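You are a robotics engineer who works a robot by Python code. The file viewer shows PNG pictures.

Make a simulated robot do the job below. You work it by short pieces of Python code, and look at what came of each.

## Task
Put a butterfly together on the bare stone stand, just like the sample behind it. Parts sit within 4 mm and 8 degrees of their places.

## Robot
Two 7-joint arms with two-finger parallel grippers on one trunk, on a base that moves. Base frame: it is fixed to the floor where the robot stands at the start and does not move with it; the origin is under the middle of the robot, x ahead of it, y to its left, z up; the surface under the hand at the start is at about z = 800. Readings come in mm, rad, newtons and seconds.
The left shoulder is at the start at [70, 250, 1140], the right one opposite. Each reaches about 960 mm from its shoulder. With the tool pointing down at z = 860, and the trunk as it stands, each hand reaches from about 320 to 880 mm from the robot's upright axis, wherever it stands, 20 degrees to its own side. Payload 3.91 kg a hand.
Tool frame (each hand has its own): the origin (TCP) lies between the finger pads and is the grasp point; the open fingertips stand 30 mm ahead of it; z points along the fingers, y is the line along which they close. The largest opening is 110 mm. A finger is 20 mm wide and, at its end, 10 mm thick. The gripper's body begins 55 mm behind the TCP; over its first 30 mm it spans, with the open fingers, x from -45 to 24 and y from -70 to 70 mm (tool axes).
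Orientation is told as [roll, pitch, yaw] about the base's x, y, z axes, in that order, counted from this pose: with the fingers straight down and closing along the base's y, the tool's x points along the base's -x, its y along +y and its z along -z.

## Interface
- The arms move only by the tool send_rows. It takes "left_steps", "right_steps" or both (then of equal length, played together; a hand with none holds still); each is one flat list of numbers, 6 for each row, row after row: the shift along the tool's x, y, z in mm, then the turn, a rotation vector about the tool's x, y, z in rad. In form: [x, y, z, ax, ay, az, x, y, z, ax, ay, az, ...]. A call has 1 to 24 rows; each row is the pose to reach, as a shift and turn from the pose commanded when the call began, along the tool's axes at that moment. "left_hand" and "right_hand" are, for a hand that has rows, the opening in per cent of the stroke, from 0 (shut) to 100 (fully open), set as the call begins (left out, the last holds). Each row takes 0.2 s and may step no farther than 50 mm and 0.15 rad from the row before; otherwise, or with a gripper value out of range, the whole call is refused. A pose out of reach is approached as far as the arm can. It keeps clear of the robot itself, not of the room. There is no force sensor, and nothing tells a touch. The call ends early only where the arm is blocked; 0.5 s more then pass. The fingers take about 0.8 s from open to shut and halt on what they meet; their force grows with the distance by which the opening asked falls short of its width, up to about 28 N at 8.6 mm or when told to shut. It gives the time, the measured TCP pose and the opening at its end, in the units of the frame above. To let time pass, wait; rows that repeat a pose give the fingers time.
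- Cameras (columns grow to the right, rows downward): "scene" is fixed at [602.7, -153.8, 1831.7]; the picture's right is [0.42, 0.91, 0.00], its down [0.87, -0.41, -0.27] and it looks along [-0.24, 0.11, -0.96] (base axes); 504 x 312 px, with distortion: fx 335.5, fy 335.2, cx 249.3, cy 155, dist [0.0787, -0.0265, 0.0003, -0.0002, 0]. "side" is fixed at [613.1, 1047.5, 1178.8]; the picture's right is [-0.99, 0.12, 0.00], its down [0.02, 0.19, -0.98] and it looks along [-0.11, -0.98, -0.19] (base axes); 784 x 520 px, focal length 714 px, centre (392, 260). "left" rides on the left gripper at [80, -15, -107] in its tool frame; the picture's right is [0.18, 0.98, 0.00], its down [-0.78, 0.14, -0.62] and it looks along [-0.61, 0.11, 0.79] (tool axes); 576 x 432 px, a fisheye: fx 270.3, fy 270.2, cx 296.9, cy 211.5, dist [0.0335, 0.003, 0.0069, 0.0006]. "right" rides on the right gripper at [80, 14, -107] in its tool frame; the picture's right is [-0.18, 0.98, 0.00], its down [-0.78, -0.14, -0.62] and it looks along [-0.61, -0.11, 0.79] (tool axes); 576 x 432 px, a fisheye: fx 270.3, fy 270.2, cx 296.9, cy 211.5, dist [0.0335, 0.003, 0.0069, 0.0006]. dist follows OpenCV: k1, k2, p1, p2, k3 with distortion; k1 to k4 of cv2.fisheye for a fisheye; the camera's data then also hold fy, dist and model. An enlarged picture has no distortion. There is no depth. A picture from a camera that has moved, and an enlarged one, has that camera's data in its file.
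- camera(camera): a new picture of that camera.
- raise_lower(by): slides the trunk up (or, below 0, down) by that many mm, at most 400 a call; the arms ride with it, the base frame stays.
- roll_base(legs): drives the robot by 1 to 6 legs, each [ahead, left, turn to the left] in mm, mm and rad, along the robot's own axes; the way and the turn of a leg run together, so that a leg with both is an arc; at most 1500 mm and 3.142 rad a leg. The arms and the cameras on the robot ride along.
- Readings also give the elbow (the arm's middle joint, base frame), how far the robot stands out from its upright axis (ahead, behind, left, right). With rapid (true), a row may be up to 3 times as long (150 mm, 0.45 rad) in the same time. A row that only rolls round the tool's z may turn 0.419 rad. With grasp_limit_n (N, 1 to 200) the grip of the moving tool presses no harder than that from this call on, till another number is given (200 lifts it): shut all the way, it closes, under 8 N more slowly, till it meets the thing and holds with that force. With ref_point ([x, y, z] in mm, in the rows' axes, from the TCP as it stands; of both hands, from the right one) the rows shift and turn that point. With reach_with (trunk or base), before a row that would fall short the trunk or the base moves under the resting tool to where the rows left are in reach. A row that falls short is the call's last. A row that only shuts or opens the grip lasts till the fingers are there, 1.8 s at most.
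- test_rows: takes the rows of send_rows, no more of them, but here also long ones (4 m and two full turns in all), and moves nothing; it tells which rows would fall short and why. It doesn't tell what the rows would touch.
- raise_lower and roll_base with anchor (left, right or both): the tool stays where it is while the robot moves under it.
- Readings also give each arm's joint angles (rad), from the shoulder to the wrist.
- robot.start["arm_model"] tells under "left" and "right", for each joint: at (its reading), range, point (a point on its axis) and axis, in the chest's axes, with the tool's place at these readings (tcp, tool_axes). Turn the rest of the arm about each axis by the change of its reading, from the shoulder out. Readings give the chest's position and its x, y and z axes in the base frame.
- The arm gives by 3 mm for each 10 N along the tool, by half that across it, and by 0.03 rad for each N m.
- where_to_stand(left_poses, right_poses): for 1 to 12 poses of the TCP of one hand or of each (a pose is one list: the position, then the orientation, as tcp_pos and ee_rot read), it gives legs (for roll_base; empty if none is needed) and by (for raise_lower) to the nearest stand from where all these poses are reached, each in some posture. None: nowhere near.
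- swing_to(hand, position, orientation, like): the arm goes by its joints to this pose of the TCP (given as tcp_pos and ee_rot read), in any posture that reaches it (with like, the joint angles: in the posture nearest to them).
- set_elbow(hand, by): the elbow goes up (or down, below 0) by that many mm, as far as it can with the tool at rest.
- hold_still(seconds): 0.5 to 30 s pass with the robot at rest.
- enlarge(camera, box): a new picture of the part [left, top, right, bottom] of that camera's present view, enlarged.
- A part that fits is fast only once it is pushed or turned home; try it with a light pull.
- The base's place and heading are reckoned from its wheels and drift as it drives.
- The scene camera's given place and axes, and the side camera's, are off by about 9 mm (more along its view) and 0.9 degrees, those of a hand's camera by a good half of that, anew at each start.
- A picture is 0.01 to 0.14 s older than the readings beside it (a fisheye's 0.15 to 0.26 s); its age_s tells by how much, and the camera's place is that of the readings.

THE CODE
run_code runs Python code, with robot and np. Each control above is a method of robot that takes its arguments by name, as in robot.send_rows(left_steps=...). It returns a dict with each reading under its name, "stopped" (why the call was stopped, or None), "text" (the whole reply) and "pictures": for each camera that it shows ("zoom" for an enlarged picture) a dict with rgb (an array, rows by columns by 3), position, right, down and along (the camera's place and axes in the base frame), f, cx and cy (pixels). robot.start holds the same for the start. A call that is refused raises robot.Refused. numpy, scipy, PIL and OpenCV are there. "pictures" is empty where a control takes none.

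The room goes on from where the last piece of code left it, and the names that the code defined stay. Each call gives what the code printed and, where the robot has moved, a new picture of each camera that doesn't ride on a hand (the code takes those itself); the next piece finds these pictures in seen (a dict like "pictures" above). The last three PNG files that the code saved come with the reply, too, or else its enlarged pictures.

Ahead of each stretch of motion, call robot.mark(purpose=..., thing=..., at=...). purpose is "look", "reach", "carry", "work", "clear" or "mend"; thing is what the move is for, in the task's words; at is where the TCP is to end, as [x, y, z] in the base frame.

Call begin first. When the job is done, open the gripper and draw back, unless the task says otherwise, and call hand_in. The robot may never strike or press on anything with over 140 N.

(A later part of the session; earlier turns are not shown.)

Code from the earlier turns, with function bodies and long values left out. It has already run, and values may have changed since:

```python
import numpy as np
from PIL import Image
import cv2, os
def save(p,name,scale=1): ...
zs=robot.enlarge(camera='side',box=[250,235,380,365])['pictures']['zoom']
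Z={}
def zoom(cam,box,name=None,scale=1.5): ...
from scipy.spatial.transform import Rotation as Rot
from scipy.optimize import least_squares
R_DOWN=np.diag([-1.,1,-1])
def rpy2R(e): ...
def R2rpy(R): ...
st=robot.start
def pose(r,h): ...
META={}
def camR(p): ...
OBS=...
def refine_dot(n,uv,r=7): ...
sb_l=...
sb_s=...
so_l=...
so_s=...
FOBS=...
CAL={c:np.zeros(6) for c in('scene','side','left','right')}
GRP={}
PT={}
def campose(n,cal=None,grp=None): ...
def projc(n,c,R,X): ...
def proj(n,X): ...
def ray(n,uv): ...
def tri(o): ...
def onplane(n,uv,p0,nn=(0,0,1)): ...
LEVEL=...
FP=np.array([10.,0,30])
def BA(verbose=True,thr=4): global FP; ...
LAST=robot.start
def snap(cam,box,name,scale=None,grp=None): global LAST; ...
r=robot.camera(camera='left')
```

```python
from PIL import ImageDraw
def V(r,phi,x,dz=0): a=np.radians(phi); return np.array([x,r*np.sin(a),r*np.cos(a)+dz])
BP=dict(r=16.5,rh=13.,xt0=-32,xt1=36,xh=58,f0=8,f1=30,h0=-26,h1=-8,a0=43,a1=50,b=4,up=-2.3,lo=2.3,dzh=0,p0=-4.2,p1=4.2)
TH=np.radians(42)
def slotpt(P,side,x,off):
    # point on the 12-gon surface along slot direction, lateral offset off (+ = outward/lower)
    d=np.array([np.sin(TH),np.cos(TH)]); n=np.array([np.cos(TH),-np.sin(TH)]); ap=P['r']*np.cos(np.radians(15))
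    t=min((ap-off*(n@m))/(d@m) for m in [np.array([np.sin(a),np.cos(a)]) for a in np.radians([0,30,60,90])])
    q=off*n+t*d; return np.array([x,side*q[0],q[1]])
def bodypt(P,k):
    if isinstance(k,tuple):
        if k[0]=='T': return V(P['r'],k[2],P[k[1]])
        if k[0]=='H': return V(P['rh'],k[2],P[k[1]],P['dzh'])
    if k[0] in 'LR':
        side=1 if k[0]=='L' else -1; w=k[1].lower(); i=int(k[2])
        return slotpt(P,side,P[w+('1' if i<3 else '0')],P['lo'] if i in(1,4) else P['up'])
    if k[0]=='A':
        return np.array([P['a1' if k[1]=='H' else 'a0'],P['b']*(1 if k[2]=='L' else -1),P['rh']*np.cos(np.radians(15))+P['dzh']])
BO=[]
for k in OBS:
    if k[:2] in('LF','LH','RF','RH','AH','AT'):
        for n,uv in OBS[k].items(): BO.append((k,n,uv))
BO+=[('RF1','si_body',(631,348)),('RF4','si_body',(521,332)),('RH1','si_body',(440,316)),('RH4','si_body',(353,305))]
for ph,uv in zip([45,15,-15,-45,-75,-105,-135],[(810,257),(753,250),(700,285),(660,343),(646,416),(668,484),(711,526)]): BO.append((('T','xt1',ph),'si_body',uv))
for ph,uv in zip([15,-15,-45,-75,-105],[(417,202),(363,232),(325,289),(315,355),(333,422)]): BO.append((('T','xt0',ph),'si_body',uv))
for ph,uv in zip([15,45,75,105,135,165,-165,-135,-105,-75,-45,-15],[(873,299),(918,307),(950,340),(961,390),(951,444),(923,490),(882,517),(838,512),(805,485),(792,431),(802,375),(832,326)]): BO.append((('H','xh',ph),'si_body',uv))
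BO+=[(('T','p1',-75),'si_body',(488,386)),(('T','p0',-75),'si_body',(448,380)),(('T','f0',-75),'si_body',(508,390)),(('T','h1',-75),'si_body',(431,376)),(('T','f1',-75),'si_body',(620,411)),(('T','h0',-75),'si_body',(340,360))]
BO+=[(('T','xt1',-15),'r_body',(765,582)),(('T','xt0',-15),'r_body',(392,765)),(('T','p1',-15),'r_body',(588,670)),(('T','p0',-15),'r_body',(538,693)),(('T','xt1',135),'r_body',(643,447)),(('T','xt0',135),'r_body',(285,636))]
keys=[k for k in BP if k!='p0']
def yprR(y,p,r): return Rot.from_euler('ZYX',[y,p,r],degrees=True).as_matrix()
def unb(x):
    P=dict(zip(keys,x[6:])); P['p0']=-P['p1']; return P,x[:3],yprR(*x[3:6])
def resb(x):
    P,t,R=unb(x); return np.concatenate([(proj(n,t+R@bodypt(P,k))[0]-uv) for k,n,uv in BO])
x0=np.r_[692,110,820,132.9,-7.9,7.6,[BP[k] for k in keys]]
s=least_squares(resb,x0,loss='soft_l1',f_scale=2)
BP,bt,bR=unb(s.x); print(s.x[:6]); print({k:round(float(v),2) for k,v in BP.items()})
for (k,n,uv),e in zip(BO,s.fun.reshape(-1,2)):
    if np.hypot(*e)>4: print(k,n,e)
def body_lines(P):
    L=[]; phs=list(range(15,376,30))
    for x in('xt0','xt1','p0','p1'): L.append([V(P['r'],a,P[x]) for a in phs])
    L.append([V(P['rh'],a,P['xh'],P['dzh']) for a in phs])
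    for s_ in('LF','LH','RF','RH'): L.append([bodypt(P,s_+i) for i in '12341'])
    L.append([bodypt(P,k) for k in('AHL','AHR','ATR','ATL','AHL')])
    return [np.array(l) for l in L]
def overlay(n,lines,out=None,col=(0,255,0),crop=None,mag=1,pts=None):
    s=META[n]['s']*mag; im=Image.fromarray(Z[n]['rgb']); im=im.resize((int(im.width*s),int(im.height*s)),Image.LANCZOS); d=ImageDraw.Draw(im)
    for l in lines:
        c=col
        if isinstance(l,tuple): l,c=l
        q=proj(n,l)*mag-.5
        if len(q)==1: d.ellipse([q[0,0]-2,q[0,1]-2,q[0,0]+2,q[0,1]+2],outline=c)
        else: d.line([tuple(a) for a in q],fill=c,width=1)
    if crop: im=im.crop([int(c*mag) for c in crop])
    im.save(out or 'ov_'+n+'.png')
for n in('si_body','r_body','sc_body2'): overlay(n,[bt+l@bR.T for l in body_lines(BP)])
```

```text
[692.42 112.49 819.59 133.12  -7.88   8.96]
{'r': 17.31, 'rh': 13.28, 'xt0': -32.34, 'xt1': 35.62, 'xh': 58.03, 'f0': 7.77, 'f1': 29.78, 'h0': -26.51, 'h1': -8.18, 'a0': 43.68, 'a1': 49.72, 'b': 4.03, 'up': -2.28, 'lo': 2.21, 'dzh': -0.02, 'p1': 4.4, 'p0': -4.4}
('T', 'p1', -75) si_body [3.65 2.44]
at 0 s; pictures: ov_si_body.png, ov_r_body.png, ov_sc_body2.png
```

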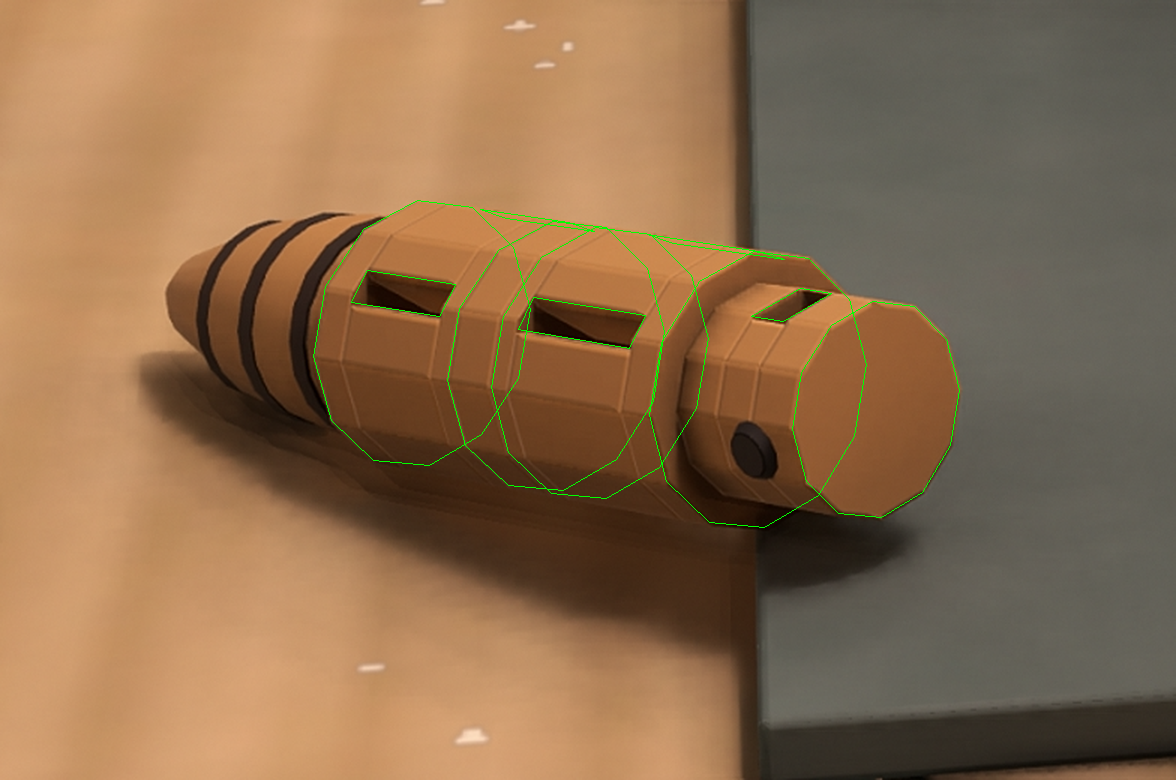

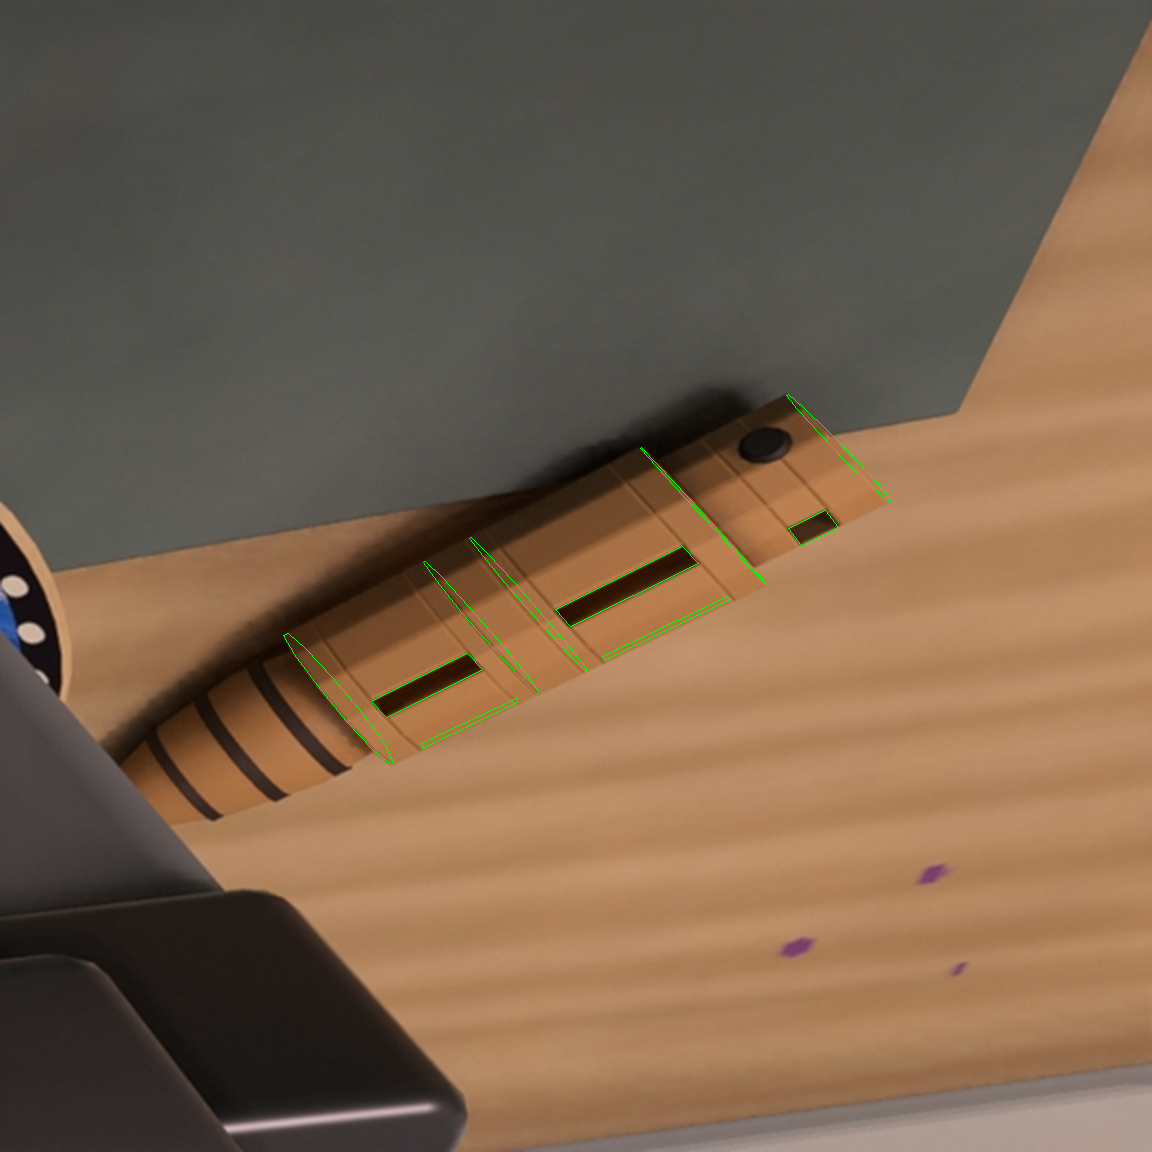

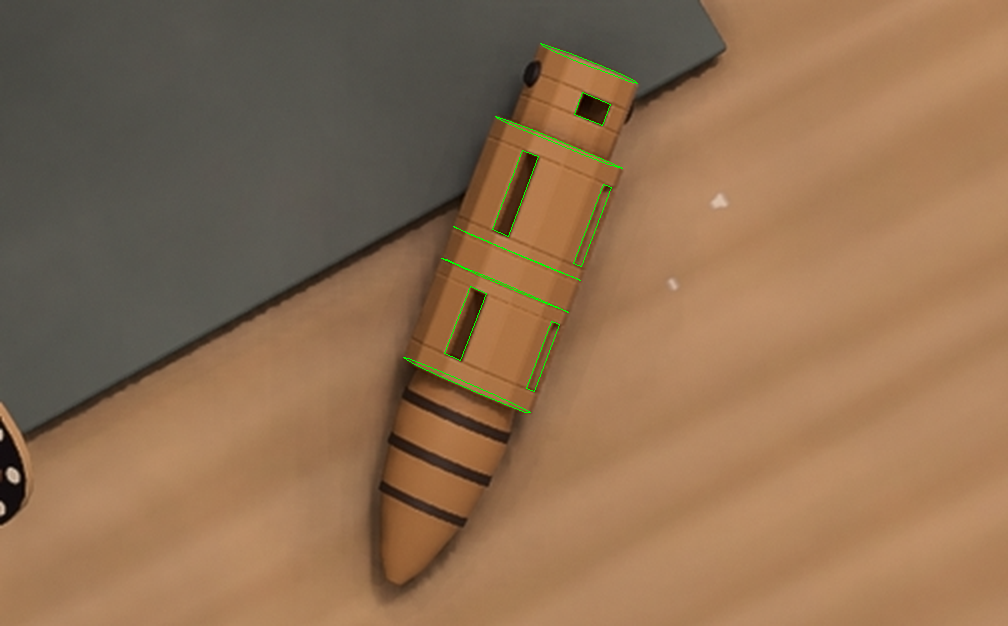

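```python
def fit_rigid(obs,x0,prior=None,verbose=True):
    # obs: (model point, pic, uv); x: t, yaw,pitch,roll (deg)
    def r(x):
        R=yprR(*x[3:]); out=[(proj(n,x[:3]+R@X)[0]-uv) for X,n,uv in obs]
        if prior is not None: out.append((x-np.array(x0))/np.array(prior))
        return np.concatenate(out)
    s=least_squares(r,np.array(x0,float),loss='soft_l1',f_scale=2)
    if verbose: print('fit',s.x,'res',np.round(s.fun[:2*len(obs)].reshape(-1,2),1).tolist())
    return s.x
B=lambda *k: bodypt(BP,k if len(k)>1 else k[0])
so=[(B('T','xt1',75),'si_sbody',(222,283)),(B('T','xt0',75),'si_sbody',(706,260)),(B('T','xt1',105),'si_sbody',(223,344)),(B('T','xt0',105),'si_sbody',(705,320)),
(B('T','xt1',165),'si_sbody',(225,405)),(B('T','xt0',165),'si_sbody',(702,383)),(B('H','xh',165),'si_sbody',(67,385)),(B('H','xh',-15),'si_sbody',(62,196)),
(B('T','xt0',15),'sc_sbody',(453,216)),(B('T','xt0',-15),'sc_sbody',(421,232)),(B('T','xt1',15),'sc_sbody',(578,463)),(B('T','xt1',-15),'sc_sbody',(545,479))]
xs=fit_rigid(so,[615,-126,885,3.3,0,0],[50,50,50,3,.2,.2])
sR=yprR(*xs[3:]); st_=xs[:3]
for n in('si_sbody','sc_sbody','l_sample'): overlay(n,[st_+l@sR.T for l in body_lines(BP)])
for g,n in(('sb',13),('so',14)):
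    P=(np.array([PT[g+str(i)] for i in range(n)])-st_)@sR
    print(g); print(np.c_[P[:,0],-P[:,1]*np.sin(TH)+P[:,2]*np.cos(TH),-P[:,1]*np.cos(TH)-P[:,2]*np.sin(TH)].T)
```

```text
fit [ 614.55 -126.9   881.85    3.04    0.16   -0.02] res [[0.2, -0.9], [-1.1, -0.1], [1.2, -0.2], [1.3, 1.0], [-0.4, 0.2], [-1.0, -0.9], [-2.5, -0.4], [-4.4, 2.0], [-0.7, -2.0], [0.2, -1.7], [-2.2, -2.2], [-0.7, -1.3]]
sb
[[-61.72 -62.   -60.06 -54.64 -48.97 -41.93 -34.24 -26.33 -18.93 -12.97  -9.15  -7.26  -6.67]
 [ 58.17  65.89  73.38  79.42  83.98  87.42  89.09  88.58  85.98  80.88  74.17  66.65  58.79]
 [ -1.52  -2.08  -1.52  -1.48  -1.82  -1.67  -1.7   -1.66  -1.34  -1.72  -1.79  -1.75  -1.75]]
so
[[  6.1    6.52   8.21  12.09  18.48  26.38  35.28  44.57  54.4   64.03  69.14  66.9   63.6   59.81]
 [ 61.85  71.76  81.6   90.65  98.36 104.29 108.91 112.42 114.28 112.74 104.52  94.4   84.47  74.86]
 [ -1.81  -1.86  -1.84  -1.83  -1.88  -1.9   -1.94  -2.02  -2.05  -2.07  -2.11  -4.43  -6.08  -7.76]]
at 0 s; pictures: ov_si_sbody.png, ov_sc_sbody.png, ov_l_sample.png
```

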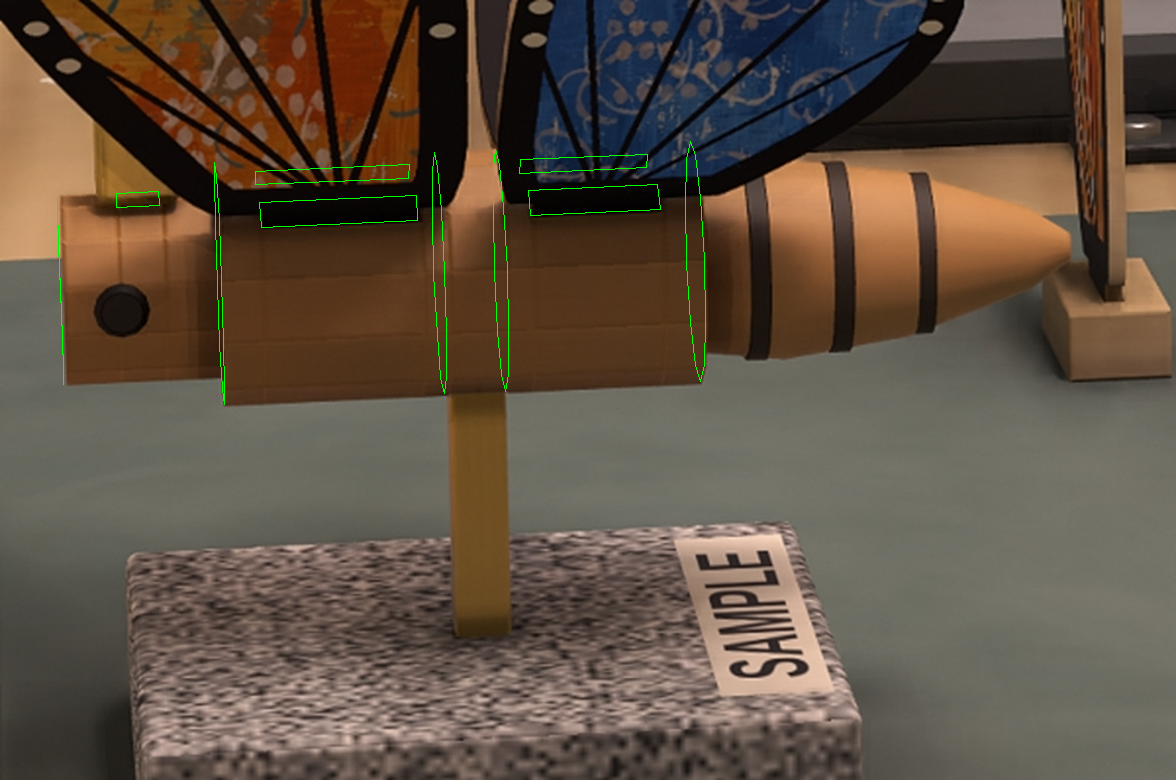

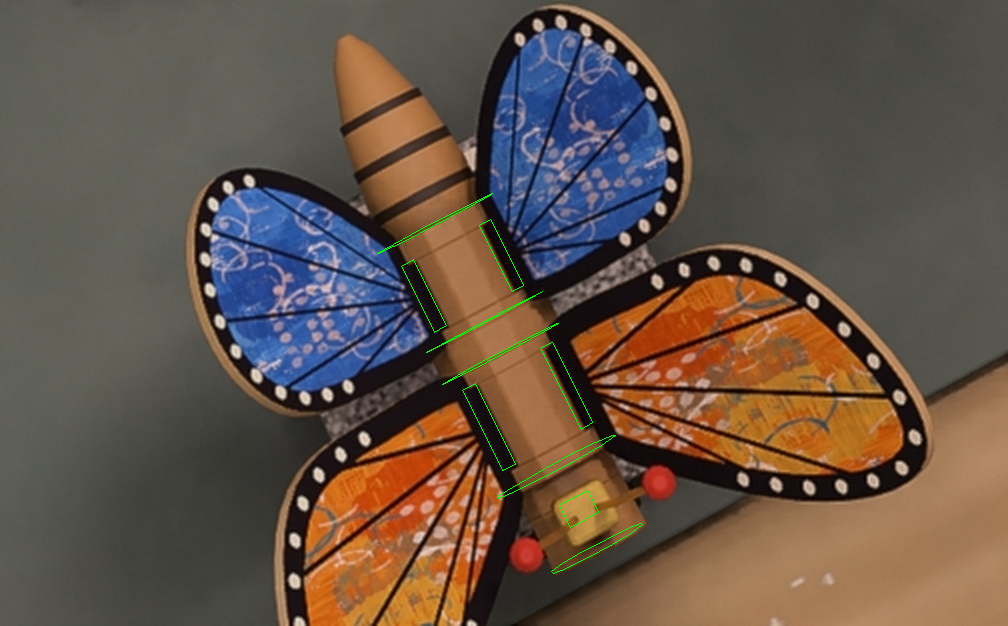

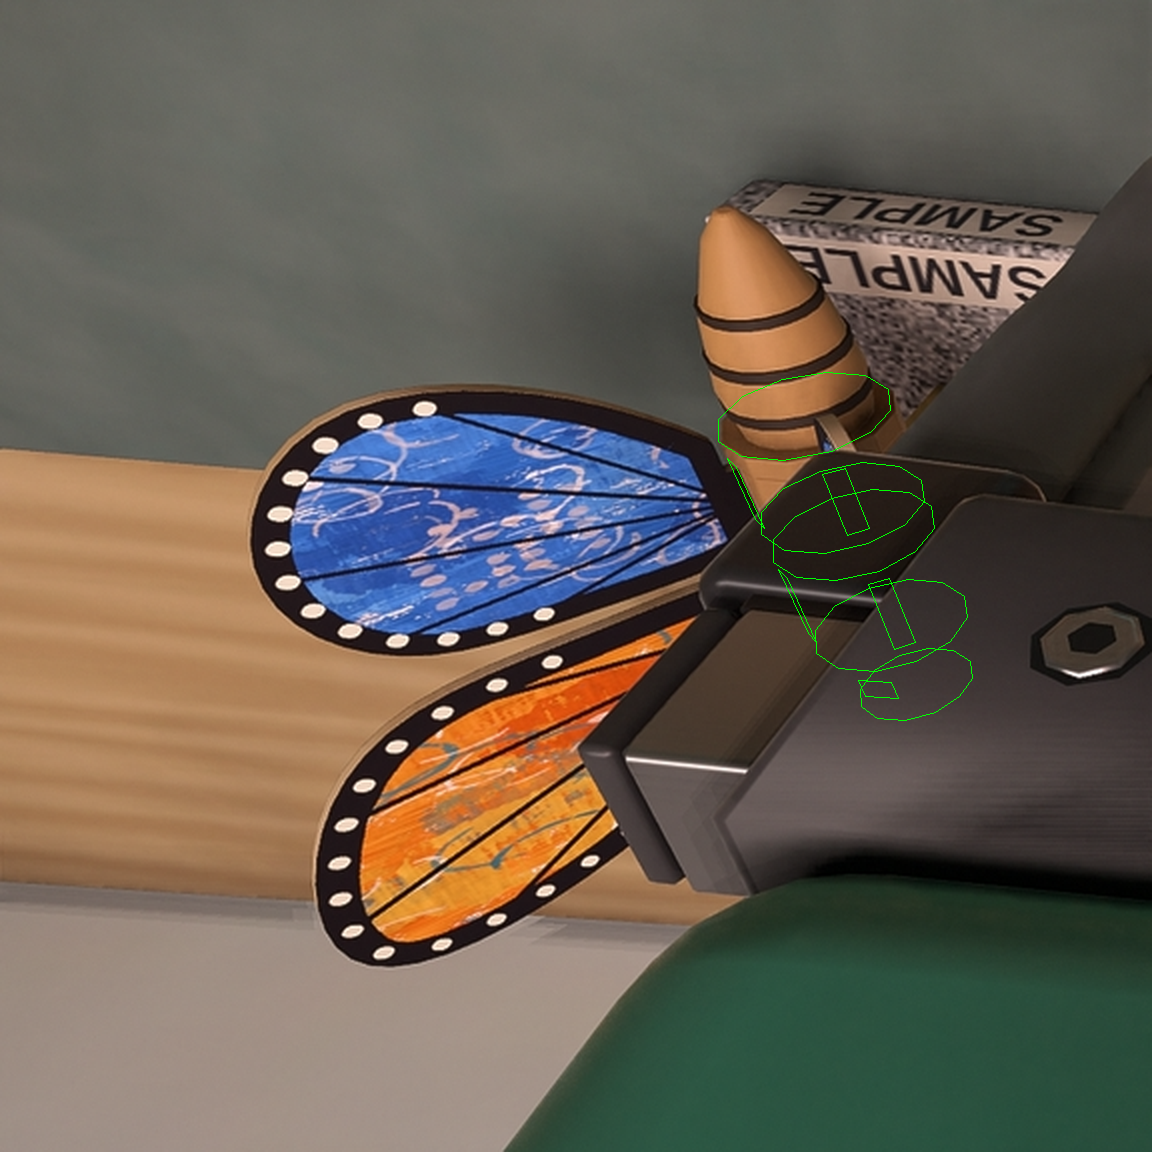

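```python
def dots(n,thr=None,amin=6,amax=900,roi=None,sat=0.33):
    s=META[n]['s']; im=cv2.resize(Z[n]['rgb'],None,fx=3,fy=3,interpolation=cv2.INTER_CUBIC).astype(float)
    g=im.min(2); bg=cv2.erode(g,np.ones((25,25)))
    mx=cv2.dilate(g,np.ones((25,25)))
    m=((g>(mx+bg)/2)&(mx-bg>(thr or 60))&(bg<45)).astype(np.uint8)
    k,lab,stt,cen=cv2.connectedComponentsWithStats(m); out=[]
    for j in range(1,k):
        a=stt[j,4]/9*s*s
        if not amin<a<amax: continue
        x,y,w,h=stt[j,:4]; x0,y0=max(x-8,0),max(y-8,0); mm=(lab[y0:y+h+8,x0:x+w+8]==j).astype(np.uint8); sub=im[y0:y+h+8,x0:x+w+8]
        col=sub[mm>0].mean(0)
        if (col.max()-col.min())/col.max()>sat: continue
        ring=(cv2.dilate(mm,np.ones((11,11)))>0)&~(cv2.dilate(mm,np.ones((7,7)))>0)
        if np.median(sub[ring].max(1))>75: continue
        q=(cen[j]+.5)/3*s
        if roi and not(roi[0]<q[0]<roi[2] and roi[1]<q[1]<roi[3]): continue
        out.append(q)
    return np.array(out)
for i in (11,12,13): OBS.pop('so%d'%i,None)
def wingframe(t,R,side):
    # axes: u = body x, v = out along the slot, w = normal toward the body's top/middle
    u=R[:,0]; v=R@np.array([0,side*np.sin(TH),np.cos(TH)]); w=R@np.array([0,-side*np.cos(TH),np.sin(TH)]); return u,v,w
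for n in('sc_sample','sc_sbody','l_sample'):
    D=dots(n); print(n,len(D))
    for side in(1,-1):
        u,v,w=wingframe(st_,sR,side); out=[]
        for q in D:
            X=onplane(n,q,st_+1.85*w,w)-st_
            if X@v>45 and X@v<125 and (n!='l_sample' or side==-1): out.append((X@u,X@v))
        if out:
            out=np.array(out); out=out[np.argsort(np.arctan2(out[:,0]-np.where(out[:,0]>0,18.8,-17.3),out[:,1]-20)+np.where(out[:,0]>0,10,0))]; print(side);print(out.T)
```

```text
sc_sample 61
1
[[-61.97 -60.35 -42.33 -34.66 -13.4   -9.57  -7.69  -6.95   5.76   6.13   7.79  11.59  17.9   25.77  34.65  43.93  53.66  63.33  68.42  68.64  67.03  64.39
   60.78  56.59  54.7 ]
 [ 59.3   74.5   88.58  90.25  82.21  75.57  68.11  60.21  63.34  73.2   83.13  92.13  99.87 105.88 110.53 114.12 115.95 114.45 106.34  96.46  86.62  77.05
   67.77  58.78  45.04]]
-1
[[-132.83  -61.68  -61.22  -59.94  -54.21  -41.81  -12.97   -9.11   -7.18   -6.66   -0.47    6.15    3.52    6.6     8.28   12.13   18.54   26.44   35.36
    44.64   54.5    64.12   69.25   69.37   67.67   64.99   61.25   57.02]
 [  67.01   58.55   65.89   73.64   79.25   87.45   80.95   74.16   66.59   58.88   66.79   61.77   77.99   71.67   81.5    90.65   98.25  104.13  108.74
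   112.15  114.02  112.45  104.17   94.31   84.48   74.9    65.74   56.72]]
sc_sbody 55
1
[[-61.96 -60.43 -54.82 -42.38 -34.68 -26.82 -13.42  -9.55  -7.69  -6.96   5.69   6.09   7.79  11.57  17.94  25.72  34.63  43.87  53.67  63.26  68.43  68.58
   66.98  64.35  60.7   56.54]
 [ 59.24  74.44  80.17  88.54  90.26  89.79  82.18  75.55  68.02  60.17  63.31  73.19  83.02  92.07  99.87 105.81 110.5  114.   115.92 114.41 106.29  96.36
   86.53  76.98  67.75  58.67]]
-1
[[-61.69 -61.47 -60.11 -54.35 -41.87 -34.18 -26.29 -12.95  -9.12  -7.34  -6.68   6.15   6.59   8.23  12.11  18.55  26.41  34.79  56.16]
 [ 58.53  65.98  73.7   79.38  87.61  89.29  88.74  80.99  74.3   66.76  58.92  61.84  71.76  81.62  90.62  98.32 104.22 108.56  56.43]]
l_sample 69
-1
[[-61.92 -61.6  -60.31 -55.53 -48.79 -42.1  -34.36 -26.47 -19.41 -13.07  -9.22  -7.36  -6.71   6.06   6.5    8.17  12.05  18.47  26.37  35.31  44.67  54.53
   64.18  69.33  69.48  67.79  65.06  63.08  63.75]
 [ 58.16  65.57  73.37  79.56  83.6   87.41  89.09  88.59  85.02  80.89  74.19  66.66  58.8   61.86  71.76  81.62  90.65  98.35 104.29 108.92 112.45 114.3
  112.77 104.56  94.65  84.79  75.2   67.31  66.16]]
at 0 s; pictures: none, as the robot has not moved
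```

```python
WD={'O':np.array([(5.93,62.55),(6.34,72.45),(8.03,82.3),(11.85,91.37),(18.23,99.08),(26.1,105.0),(35.0,109.63),(44.27,113.1),(54.08,114.97),(63.7,113.43),(68.84,105.25),(69.0,95.36),(67.34,85.52),(64.68,75.96),(61.0,66.75),(56.8,57.72)]),
'B':np.array([(-61.83,58.9),(-61.9,66.5),(-60.1,74.05),(-54.8,79.85),(-49.1,84.5),(-42.1,88.0),(-34.45,89.73),(-26.55,89.25),(-19.15,86.55),(-13.2,81.58),(-9.34,74.88),(-7.45,67.38),(-6.8,59.5)])}
UC={'O':(BP['f0']+BP['f1'])/2,'B':(BP['h0']+BP['h1'])/2}
HT=1.85
def wdots(kind,t,R,n):
    c,_=campose(n); sg=np.sign((c-t)@R[:,1]); D=WD[kind]
    return t+np.c_[D[:,0]-UC[kind],np.full(len(D),sg*HT),D[:,1]]@R.T
DC={}
def getdots(n):
    if n not in DC: DC[n]=dots(n,thr=40,amax=3000,sat=0.4)
    return DC[n]
def fit_wing(kind,pics,t0,R0,prior=(5,5,5,3,3,3),gates=(25,12,6,4),extra=None,verbose=True):
    # wing frame: origin on the tab's middle line at v=0 (the body's axis when seated), x=u, z=v
    x=np.zeros(6)
    def T(x): return t0+R0@x[:3],R0@Rot.from_rotvec(np.radians(x[3:])).as_matrix()
    for g in gates:
        m=[]
        for n in pics:
            D=getdots(n)
            if len(D)==0: continue
            q=proj(n,wdots(kind,*T(x),n)); d=np.linalg.norm(q[:,None]-D[None],axis=2)
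            ii=[i for i in range(len(q)) if d[i].min()<g and d[:,d[i].argmin()].argmin()==i]
            if ii: m.append((n,ii,D[d[ii].argmin(1)]))
        def r(x):
            o=[(proj(n,wdots(kind,*T(x),n))[ii]-uv).ravel() for n,ii,uv in m]
            if extra: o.append(extra(*T(x)))
            return np.concatenate(o+[x/np.array(prior)])
        x=least_squares(r,x,loss='soft_l1').x
    t,R=T(x)
    if verbose:
        print(kind,'t',t,'ypr',Rot.from_matrix(R).as_euler('ZYX',degrees=True),'dx',x)
        for n,ii,uv in m:
            e=proj(n,wdots(kind,t,R,n))[ii]-uv; print('   ',n,len(ii),'mean',e.mean(0),'rms',np.sqrt((e**2).sum(1).mean()).round(2))
    return t,R,m
HOLD={k:np.mean([PT[k+c] for c in 'abcd'],0) for k in('LO','LB','RO','RB')}
print(HOLD)
WP={}
for k,pics in(('LO',['l_wings','r_lw','sc_lw','si_stand']),('LB',['l_wings','r_lw','si_stand','si_hold']),('RO',['r_wings','r_f1','si_far','l_stand']),('RB',['r_wings','si_far','sc_rw','si_stand'])):
    t,R,m=fit_wing(k[1],pics,HOLD[k]-[0,0,17],yprR(-86.65,0,0),prior=(1,1,5,3,3,3)); WP[k]=(t,R)
def wlines(k,n,t=None,R=None):
    if t is None: t,R=WP[k]
    hl={'O':10.6,'B':8.75}[k[-1]]
    L=[np.array([p]) for p in wdots(k[-1],t,R,n)]
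    L.append(t+np.array([[-hl,-HT,17],[hl,-HT,17],[hl,HT,17],[-hl,HT,17],[-hl,-HT,17]])@R.T)
    return L
overlay('l_wings',wlines('LO','l_wings')+wlines('LB','l_wings'))
overlay('r_wings',wlines('RO','r_wings')+wlines('RB','r_wings'))
overlay('si_stand',sum([wlines(k,'si_stand') for k in WP],[]))
```

```text
{'LO': array([392.16,  72.87, 818.48]), 'LB': array([481.82,  83.8 , 818.6 ]), 'RO': array([ 506.53, -352.58,  818.51]), 'RB': array([ 416.05, -351.3 ,  818.72])}
O t [393.12  69.8  802.02] ypr [-87.36  -0.48   0.29] dx [ 3.12  0.78  0.54  0.29 -0.48 -0.71]
    l_wings 3 mean [-0.56  0.09] rms 1.86
    r_lw 3 mean [-0.87  1.08] rms 3.34
    sc_lw 3 mean [ 1.07 -0.38] rms 2.77
    si_stand 3 mean [ 1.25 -0.64] rms 2.25
B t [481.57  90.69 799.26] ypr [-87.72   6.02   0.32] dx [-6.89  0.15 -2.34  0.37  6.02 -1.08]
    l_wings 1 mean [-0.24 -3.33] rms 3.34
    r_lw 3 mean [0.79 1.17] rms 2.13
    si_stand 4 mean [1.47 0.59] rms 3.03
O t [ 506.59 -350.6   802.14] ypr [-86.59   3.71  -0.03] dx [-1.97  0.18  0.63 -0.04  3.71  0.06]
    r_wings 14 mean [-0.09 -0.24] rms 0.47
    r_f1 10 mean [0.17 0.15] rms 0.33
    si_far 5 mean [-1.96 -0.06] rms 2.84
    l_stand 3 mean [-0.41 -1.35] rms 1.61
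B t [ 415.93 -345.29  801.44] ypr [-88.75   2.51   0.32] dx [-6.01  0.23 -0.28  0.36  2.5  -2.11]
    r_wings 1 mean [-0.46 -0.4 ] rms 0.61
    si_far 5 mean [-0.75  0.35] rms 2.72
    sc_rw 3 mean [-0.6  -1.08] rms 2.8
    si_stand 4 mean [-0.29 -0.53] rms 2.64
at 0 s; pictures: ov_l_wings.png, ov_r_wings.png, ov_si_stand.png
```

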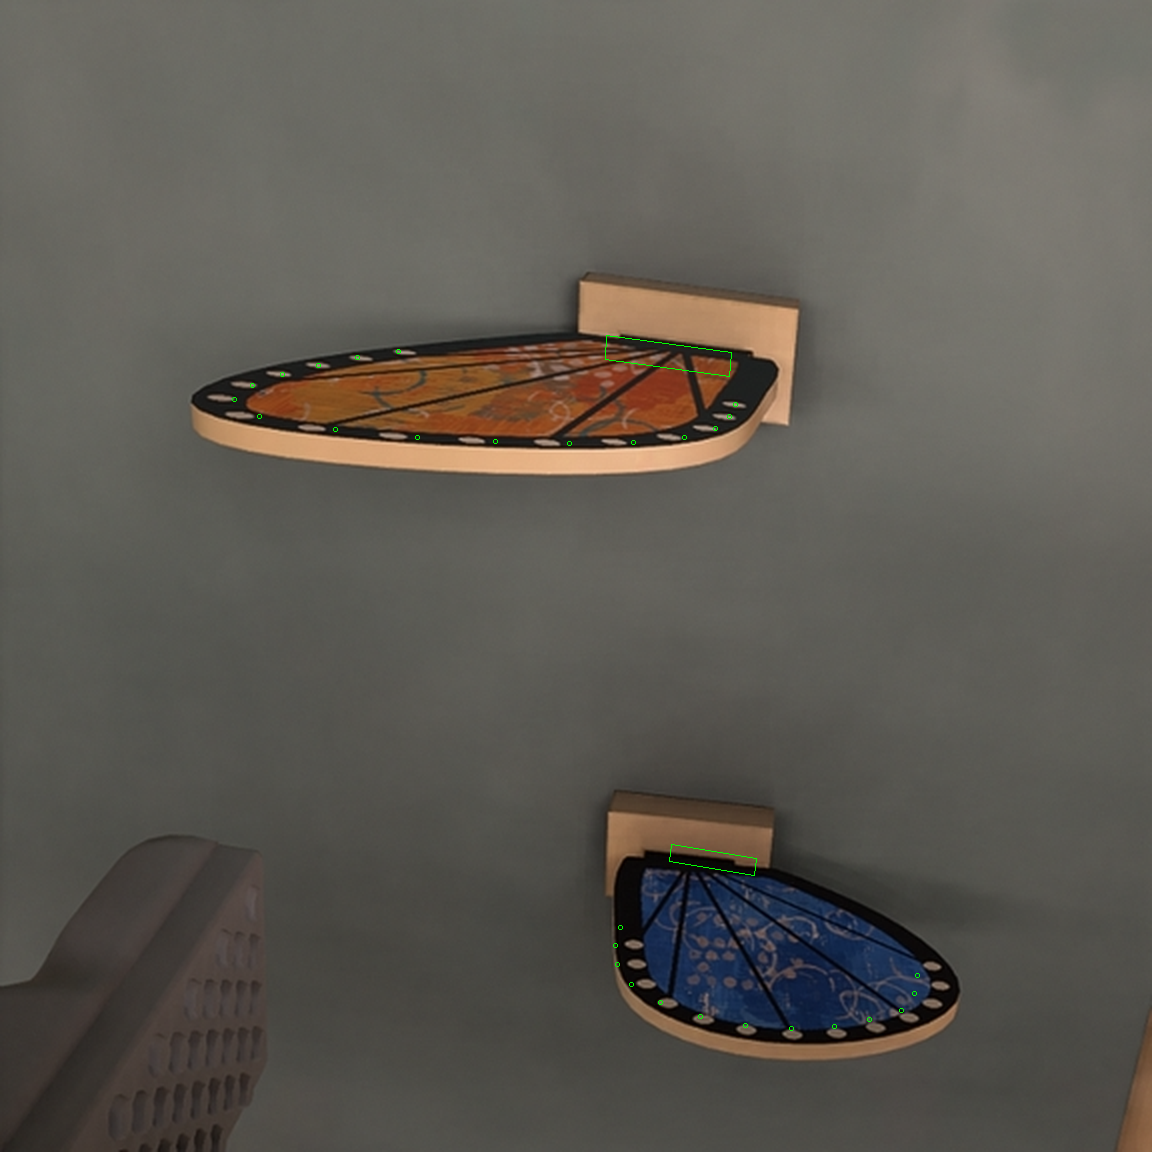

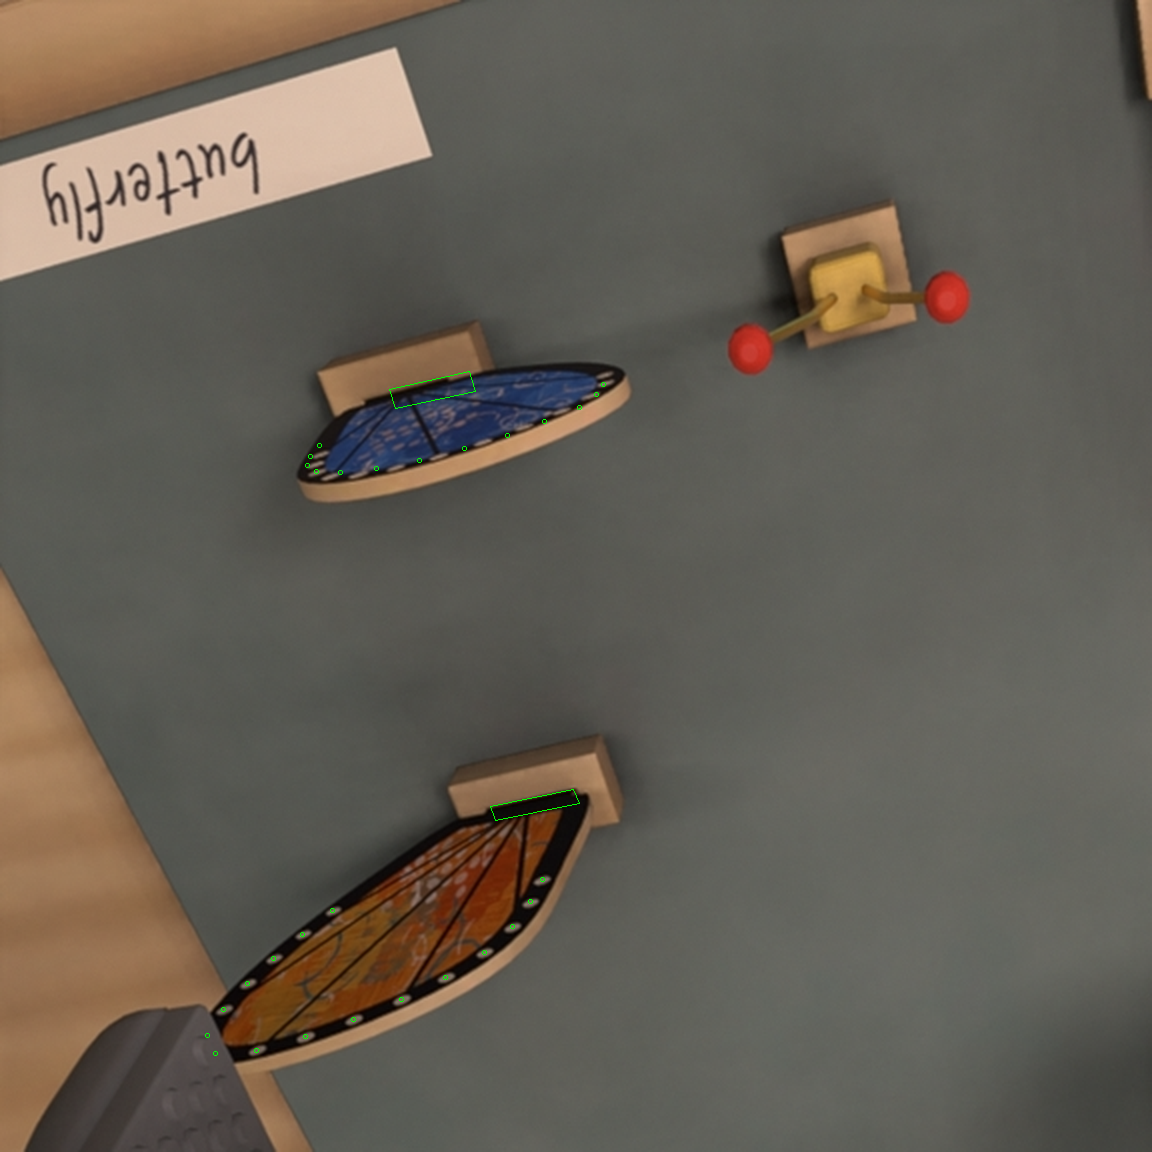

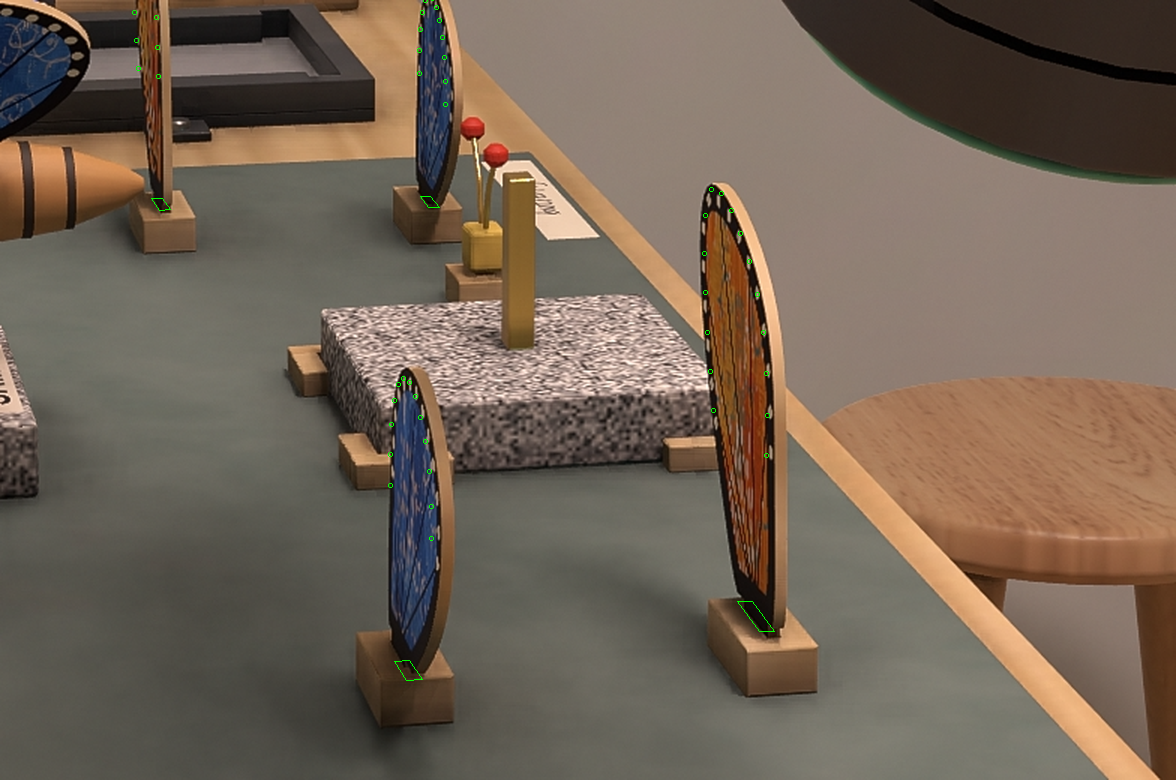

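```python
def seed_wing(kind,obs,t0,R0,prior=(3,1,5,1,10,1)):
    def T(x): return t0+R0@x[:3],R0@Rot.from_rotvec(np.radians(x[3:])).as_matrix()
    def r(x): return np.concatenate([proj(n,wdots(kind,*T(x),n)[i])[0]-uv for n,i,uv in obs]+[x/np.array(prior)])
    s=least_squares(r,np.zeros(6),loss='soft_l1'); print('seed',s.x,np.abs(s.fun[:-6]).max()); return T(s.x)
lo=[(734,405),(722,417),(705,429),(669,437),(614,442),(547,442),(471,440),(393,436),(312,428),(239,415),(220,398),(244,385),(278,374),(318,365),(361,358),(404,353)]
lb=[(932,966),(939,986),(932,1003),(908,1018),(876,1028),(836,1033),(792,1034),(747,1030),(704,1020),(668,1003),(646,984),(636,964),(633,944)]
R0w=yprR(-86.65,0,0)
t,R=seed_wing('O',[('l_wings',i,q) for i,q in enumerate(lo)],HOLD['LO']-[0,0,17],R0w)
WP['LO']=fit_wing('O',['l_wings','r_lw','sc_lw','si_stand'],t,R,gates=(6,4))[:2]
t,R=seed_wing('B',[('l_wings',i,q) for i,q in enumerate(lb)],HOLD['LB']-[0,0,17],R0w)
WP['LB']=fit_wing('B',['l_wings','r_lw','si_stand'],t,R,gates=(6,4))[:2]
WP['RB']=fit_wing('B',['r_wings','si_far','sc_rw'],WP['LB'][0]-HOLD['LB']+HOLD['RB'],WP['LB'][1],prior=(1,1,1,1,1,1),gates=(6,4))[:2]
overlay('l_wings',wlines('LO','l_wings')+wlines('LB','l_wings'))
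overlay('r_wings',wlines('RO','r_wings')+wlines('RB','r_wings'))
overlay('si_stand',sum([wlines(k,'si_stand') for k in WP],[]))
```

```text
seed [-1.02  0.64  0.01  0.04  3.49 -0.1 ] 2.0007015771814167
O t [392.46  74.17 801.81] ypr [-86.72   3.61  -0.07] dx [-0.28 -0.27  0.3  -0.11  0.13  0.03]
    l_wings 16 mean [-0.27 -0.16] rms 0.53
    r_lw 15 mean [ 0.26 -0.63] rms 0.92
    sc_lw 11 mean [0.96 2.12] rms 2.35
    si_stand 11 mean [-3.37  0.38] rms 3.41
seed [ 0.43 -0.14  1.3  -0.04 -3.79 -0.26] 1.954127091789701
B t [482.6   83.87 801.6 ] ypr [-86.75  -3.43   0.21] dx [-0.54  0.93 -1.27  0.25  0.36  0.16]
    l_wings 11 mean [-0.24  0.07] rms 1.12
    r_lw 10 mean [ 0.01 -0.75] rms 1.22
    si_stand 7 mean [-3.22 -0.02] rms 3.25
B t [ 417.92 -351.58  801.99] ypr [-86.6   -3.75   1.15] dx [ 0.42  1.06  0.24  0.95 -0.31  0.16]
    r_wings 6 mean [-0.5 -0.9] rms 1.66
    si_far 6 mean [-1.94 -0.18] rms 2.12
    sc_rw 5 mean [ 1.11 -0.58] rms 2.21
at 0 s; pictures: ov_l_wings.png, ov_r_wings.png, ov_si_stand.png
```

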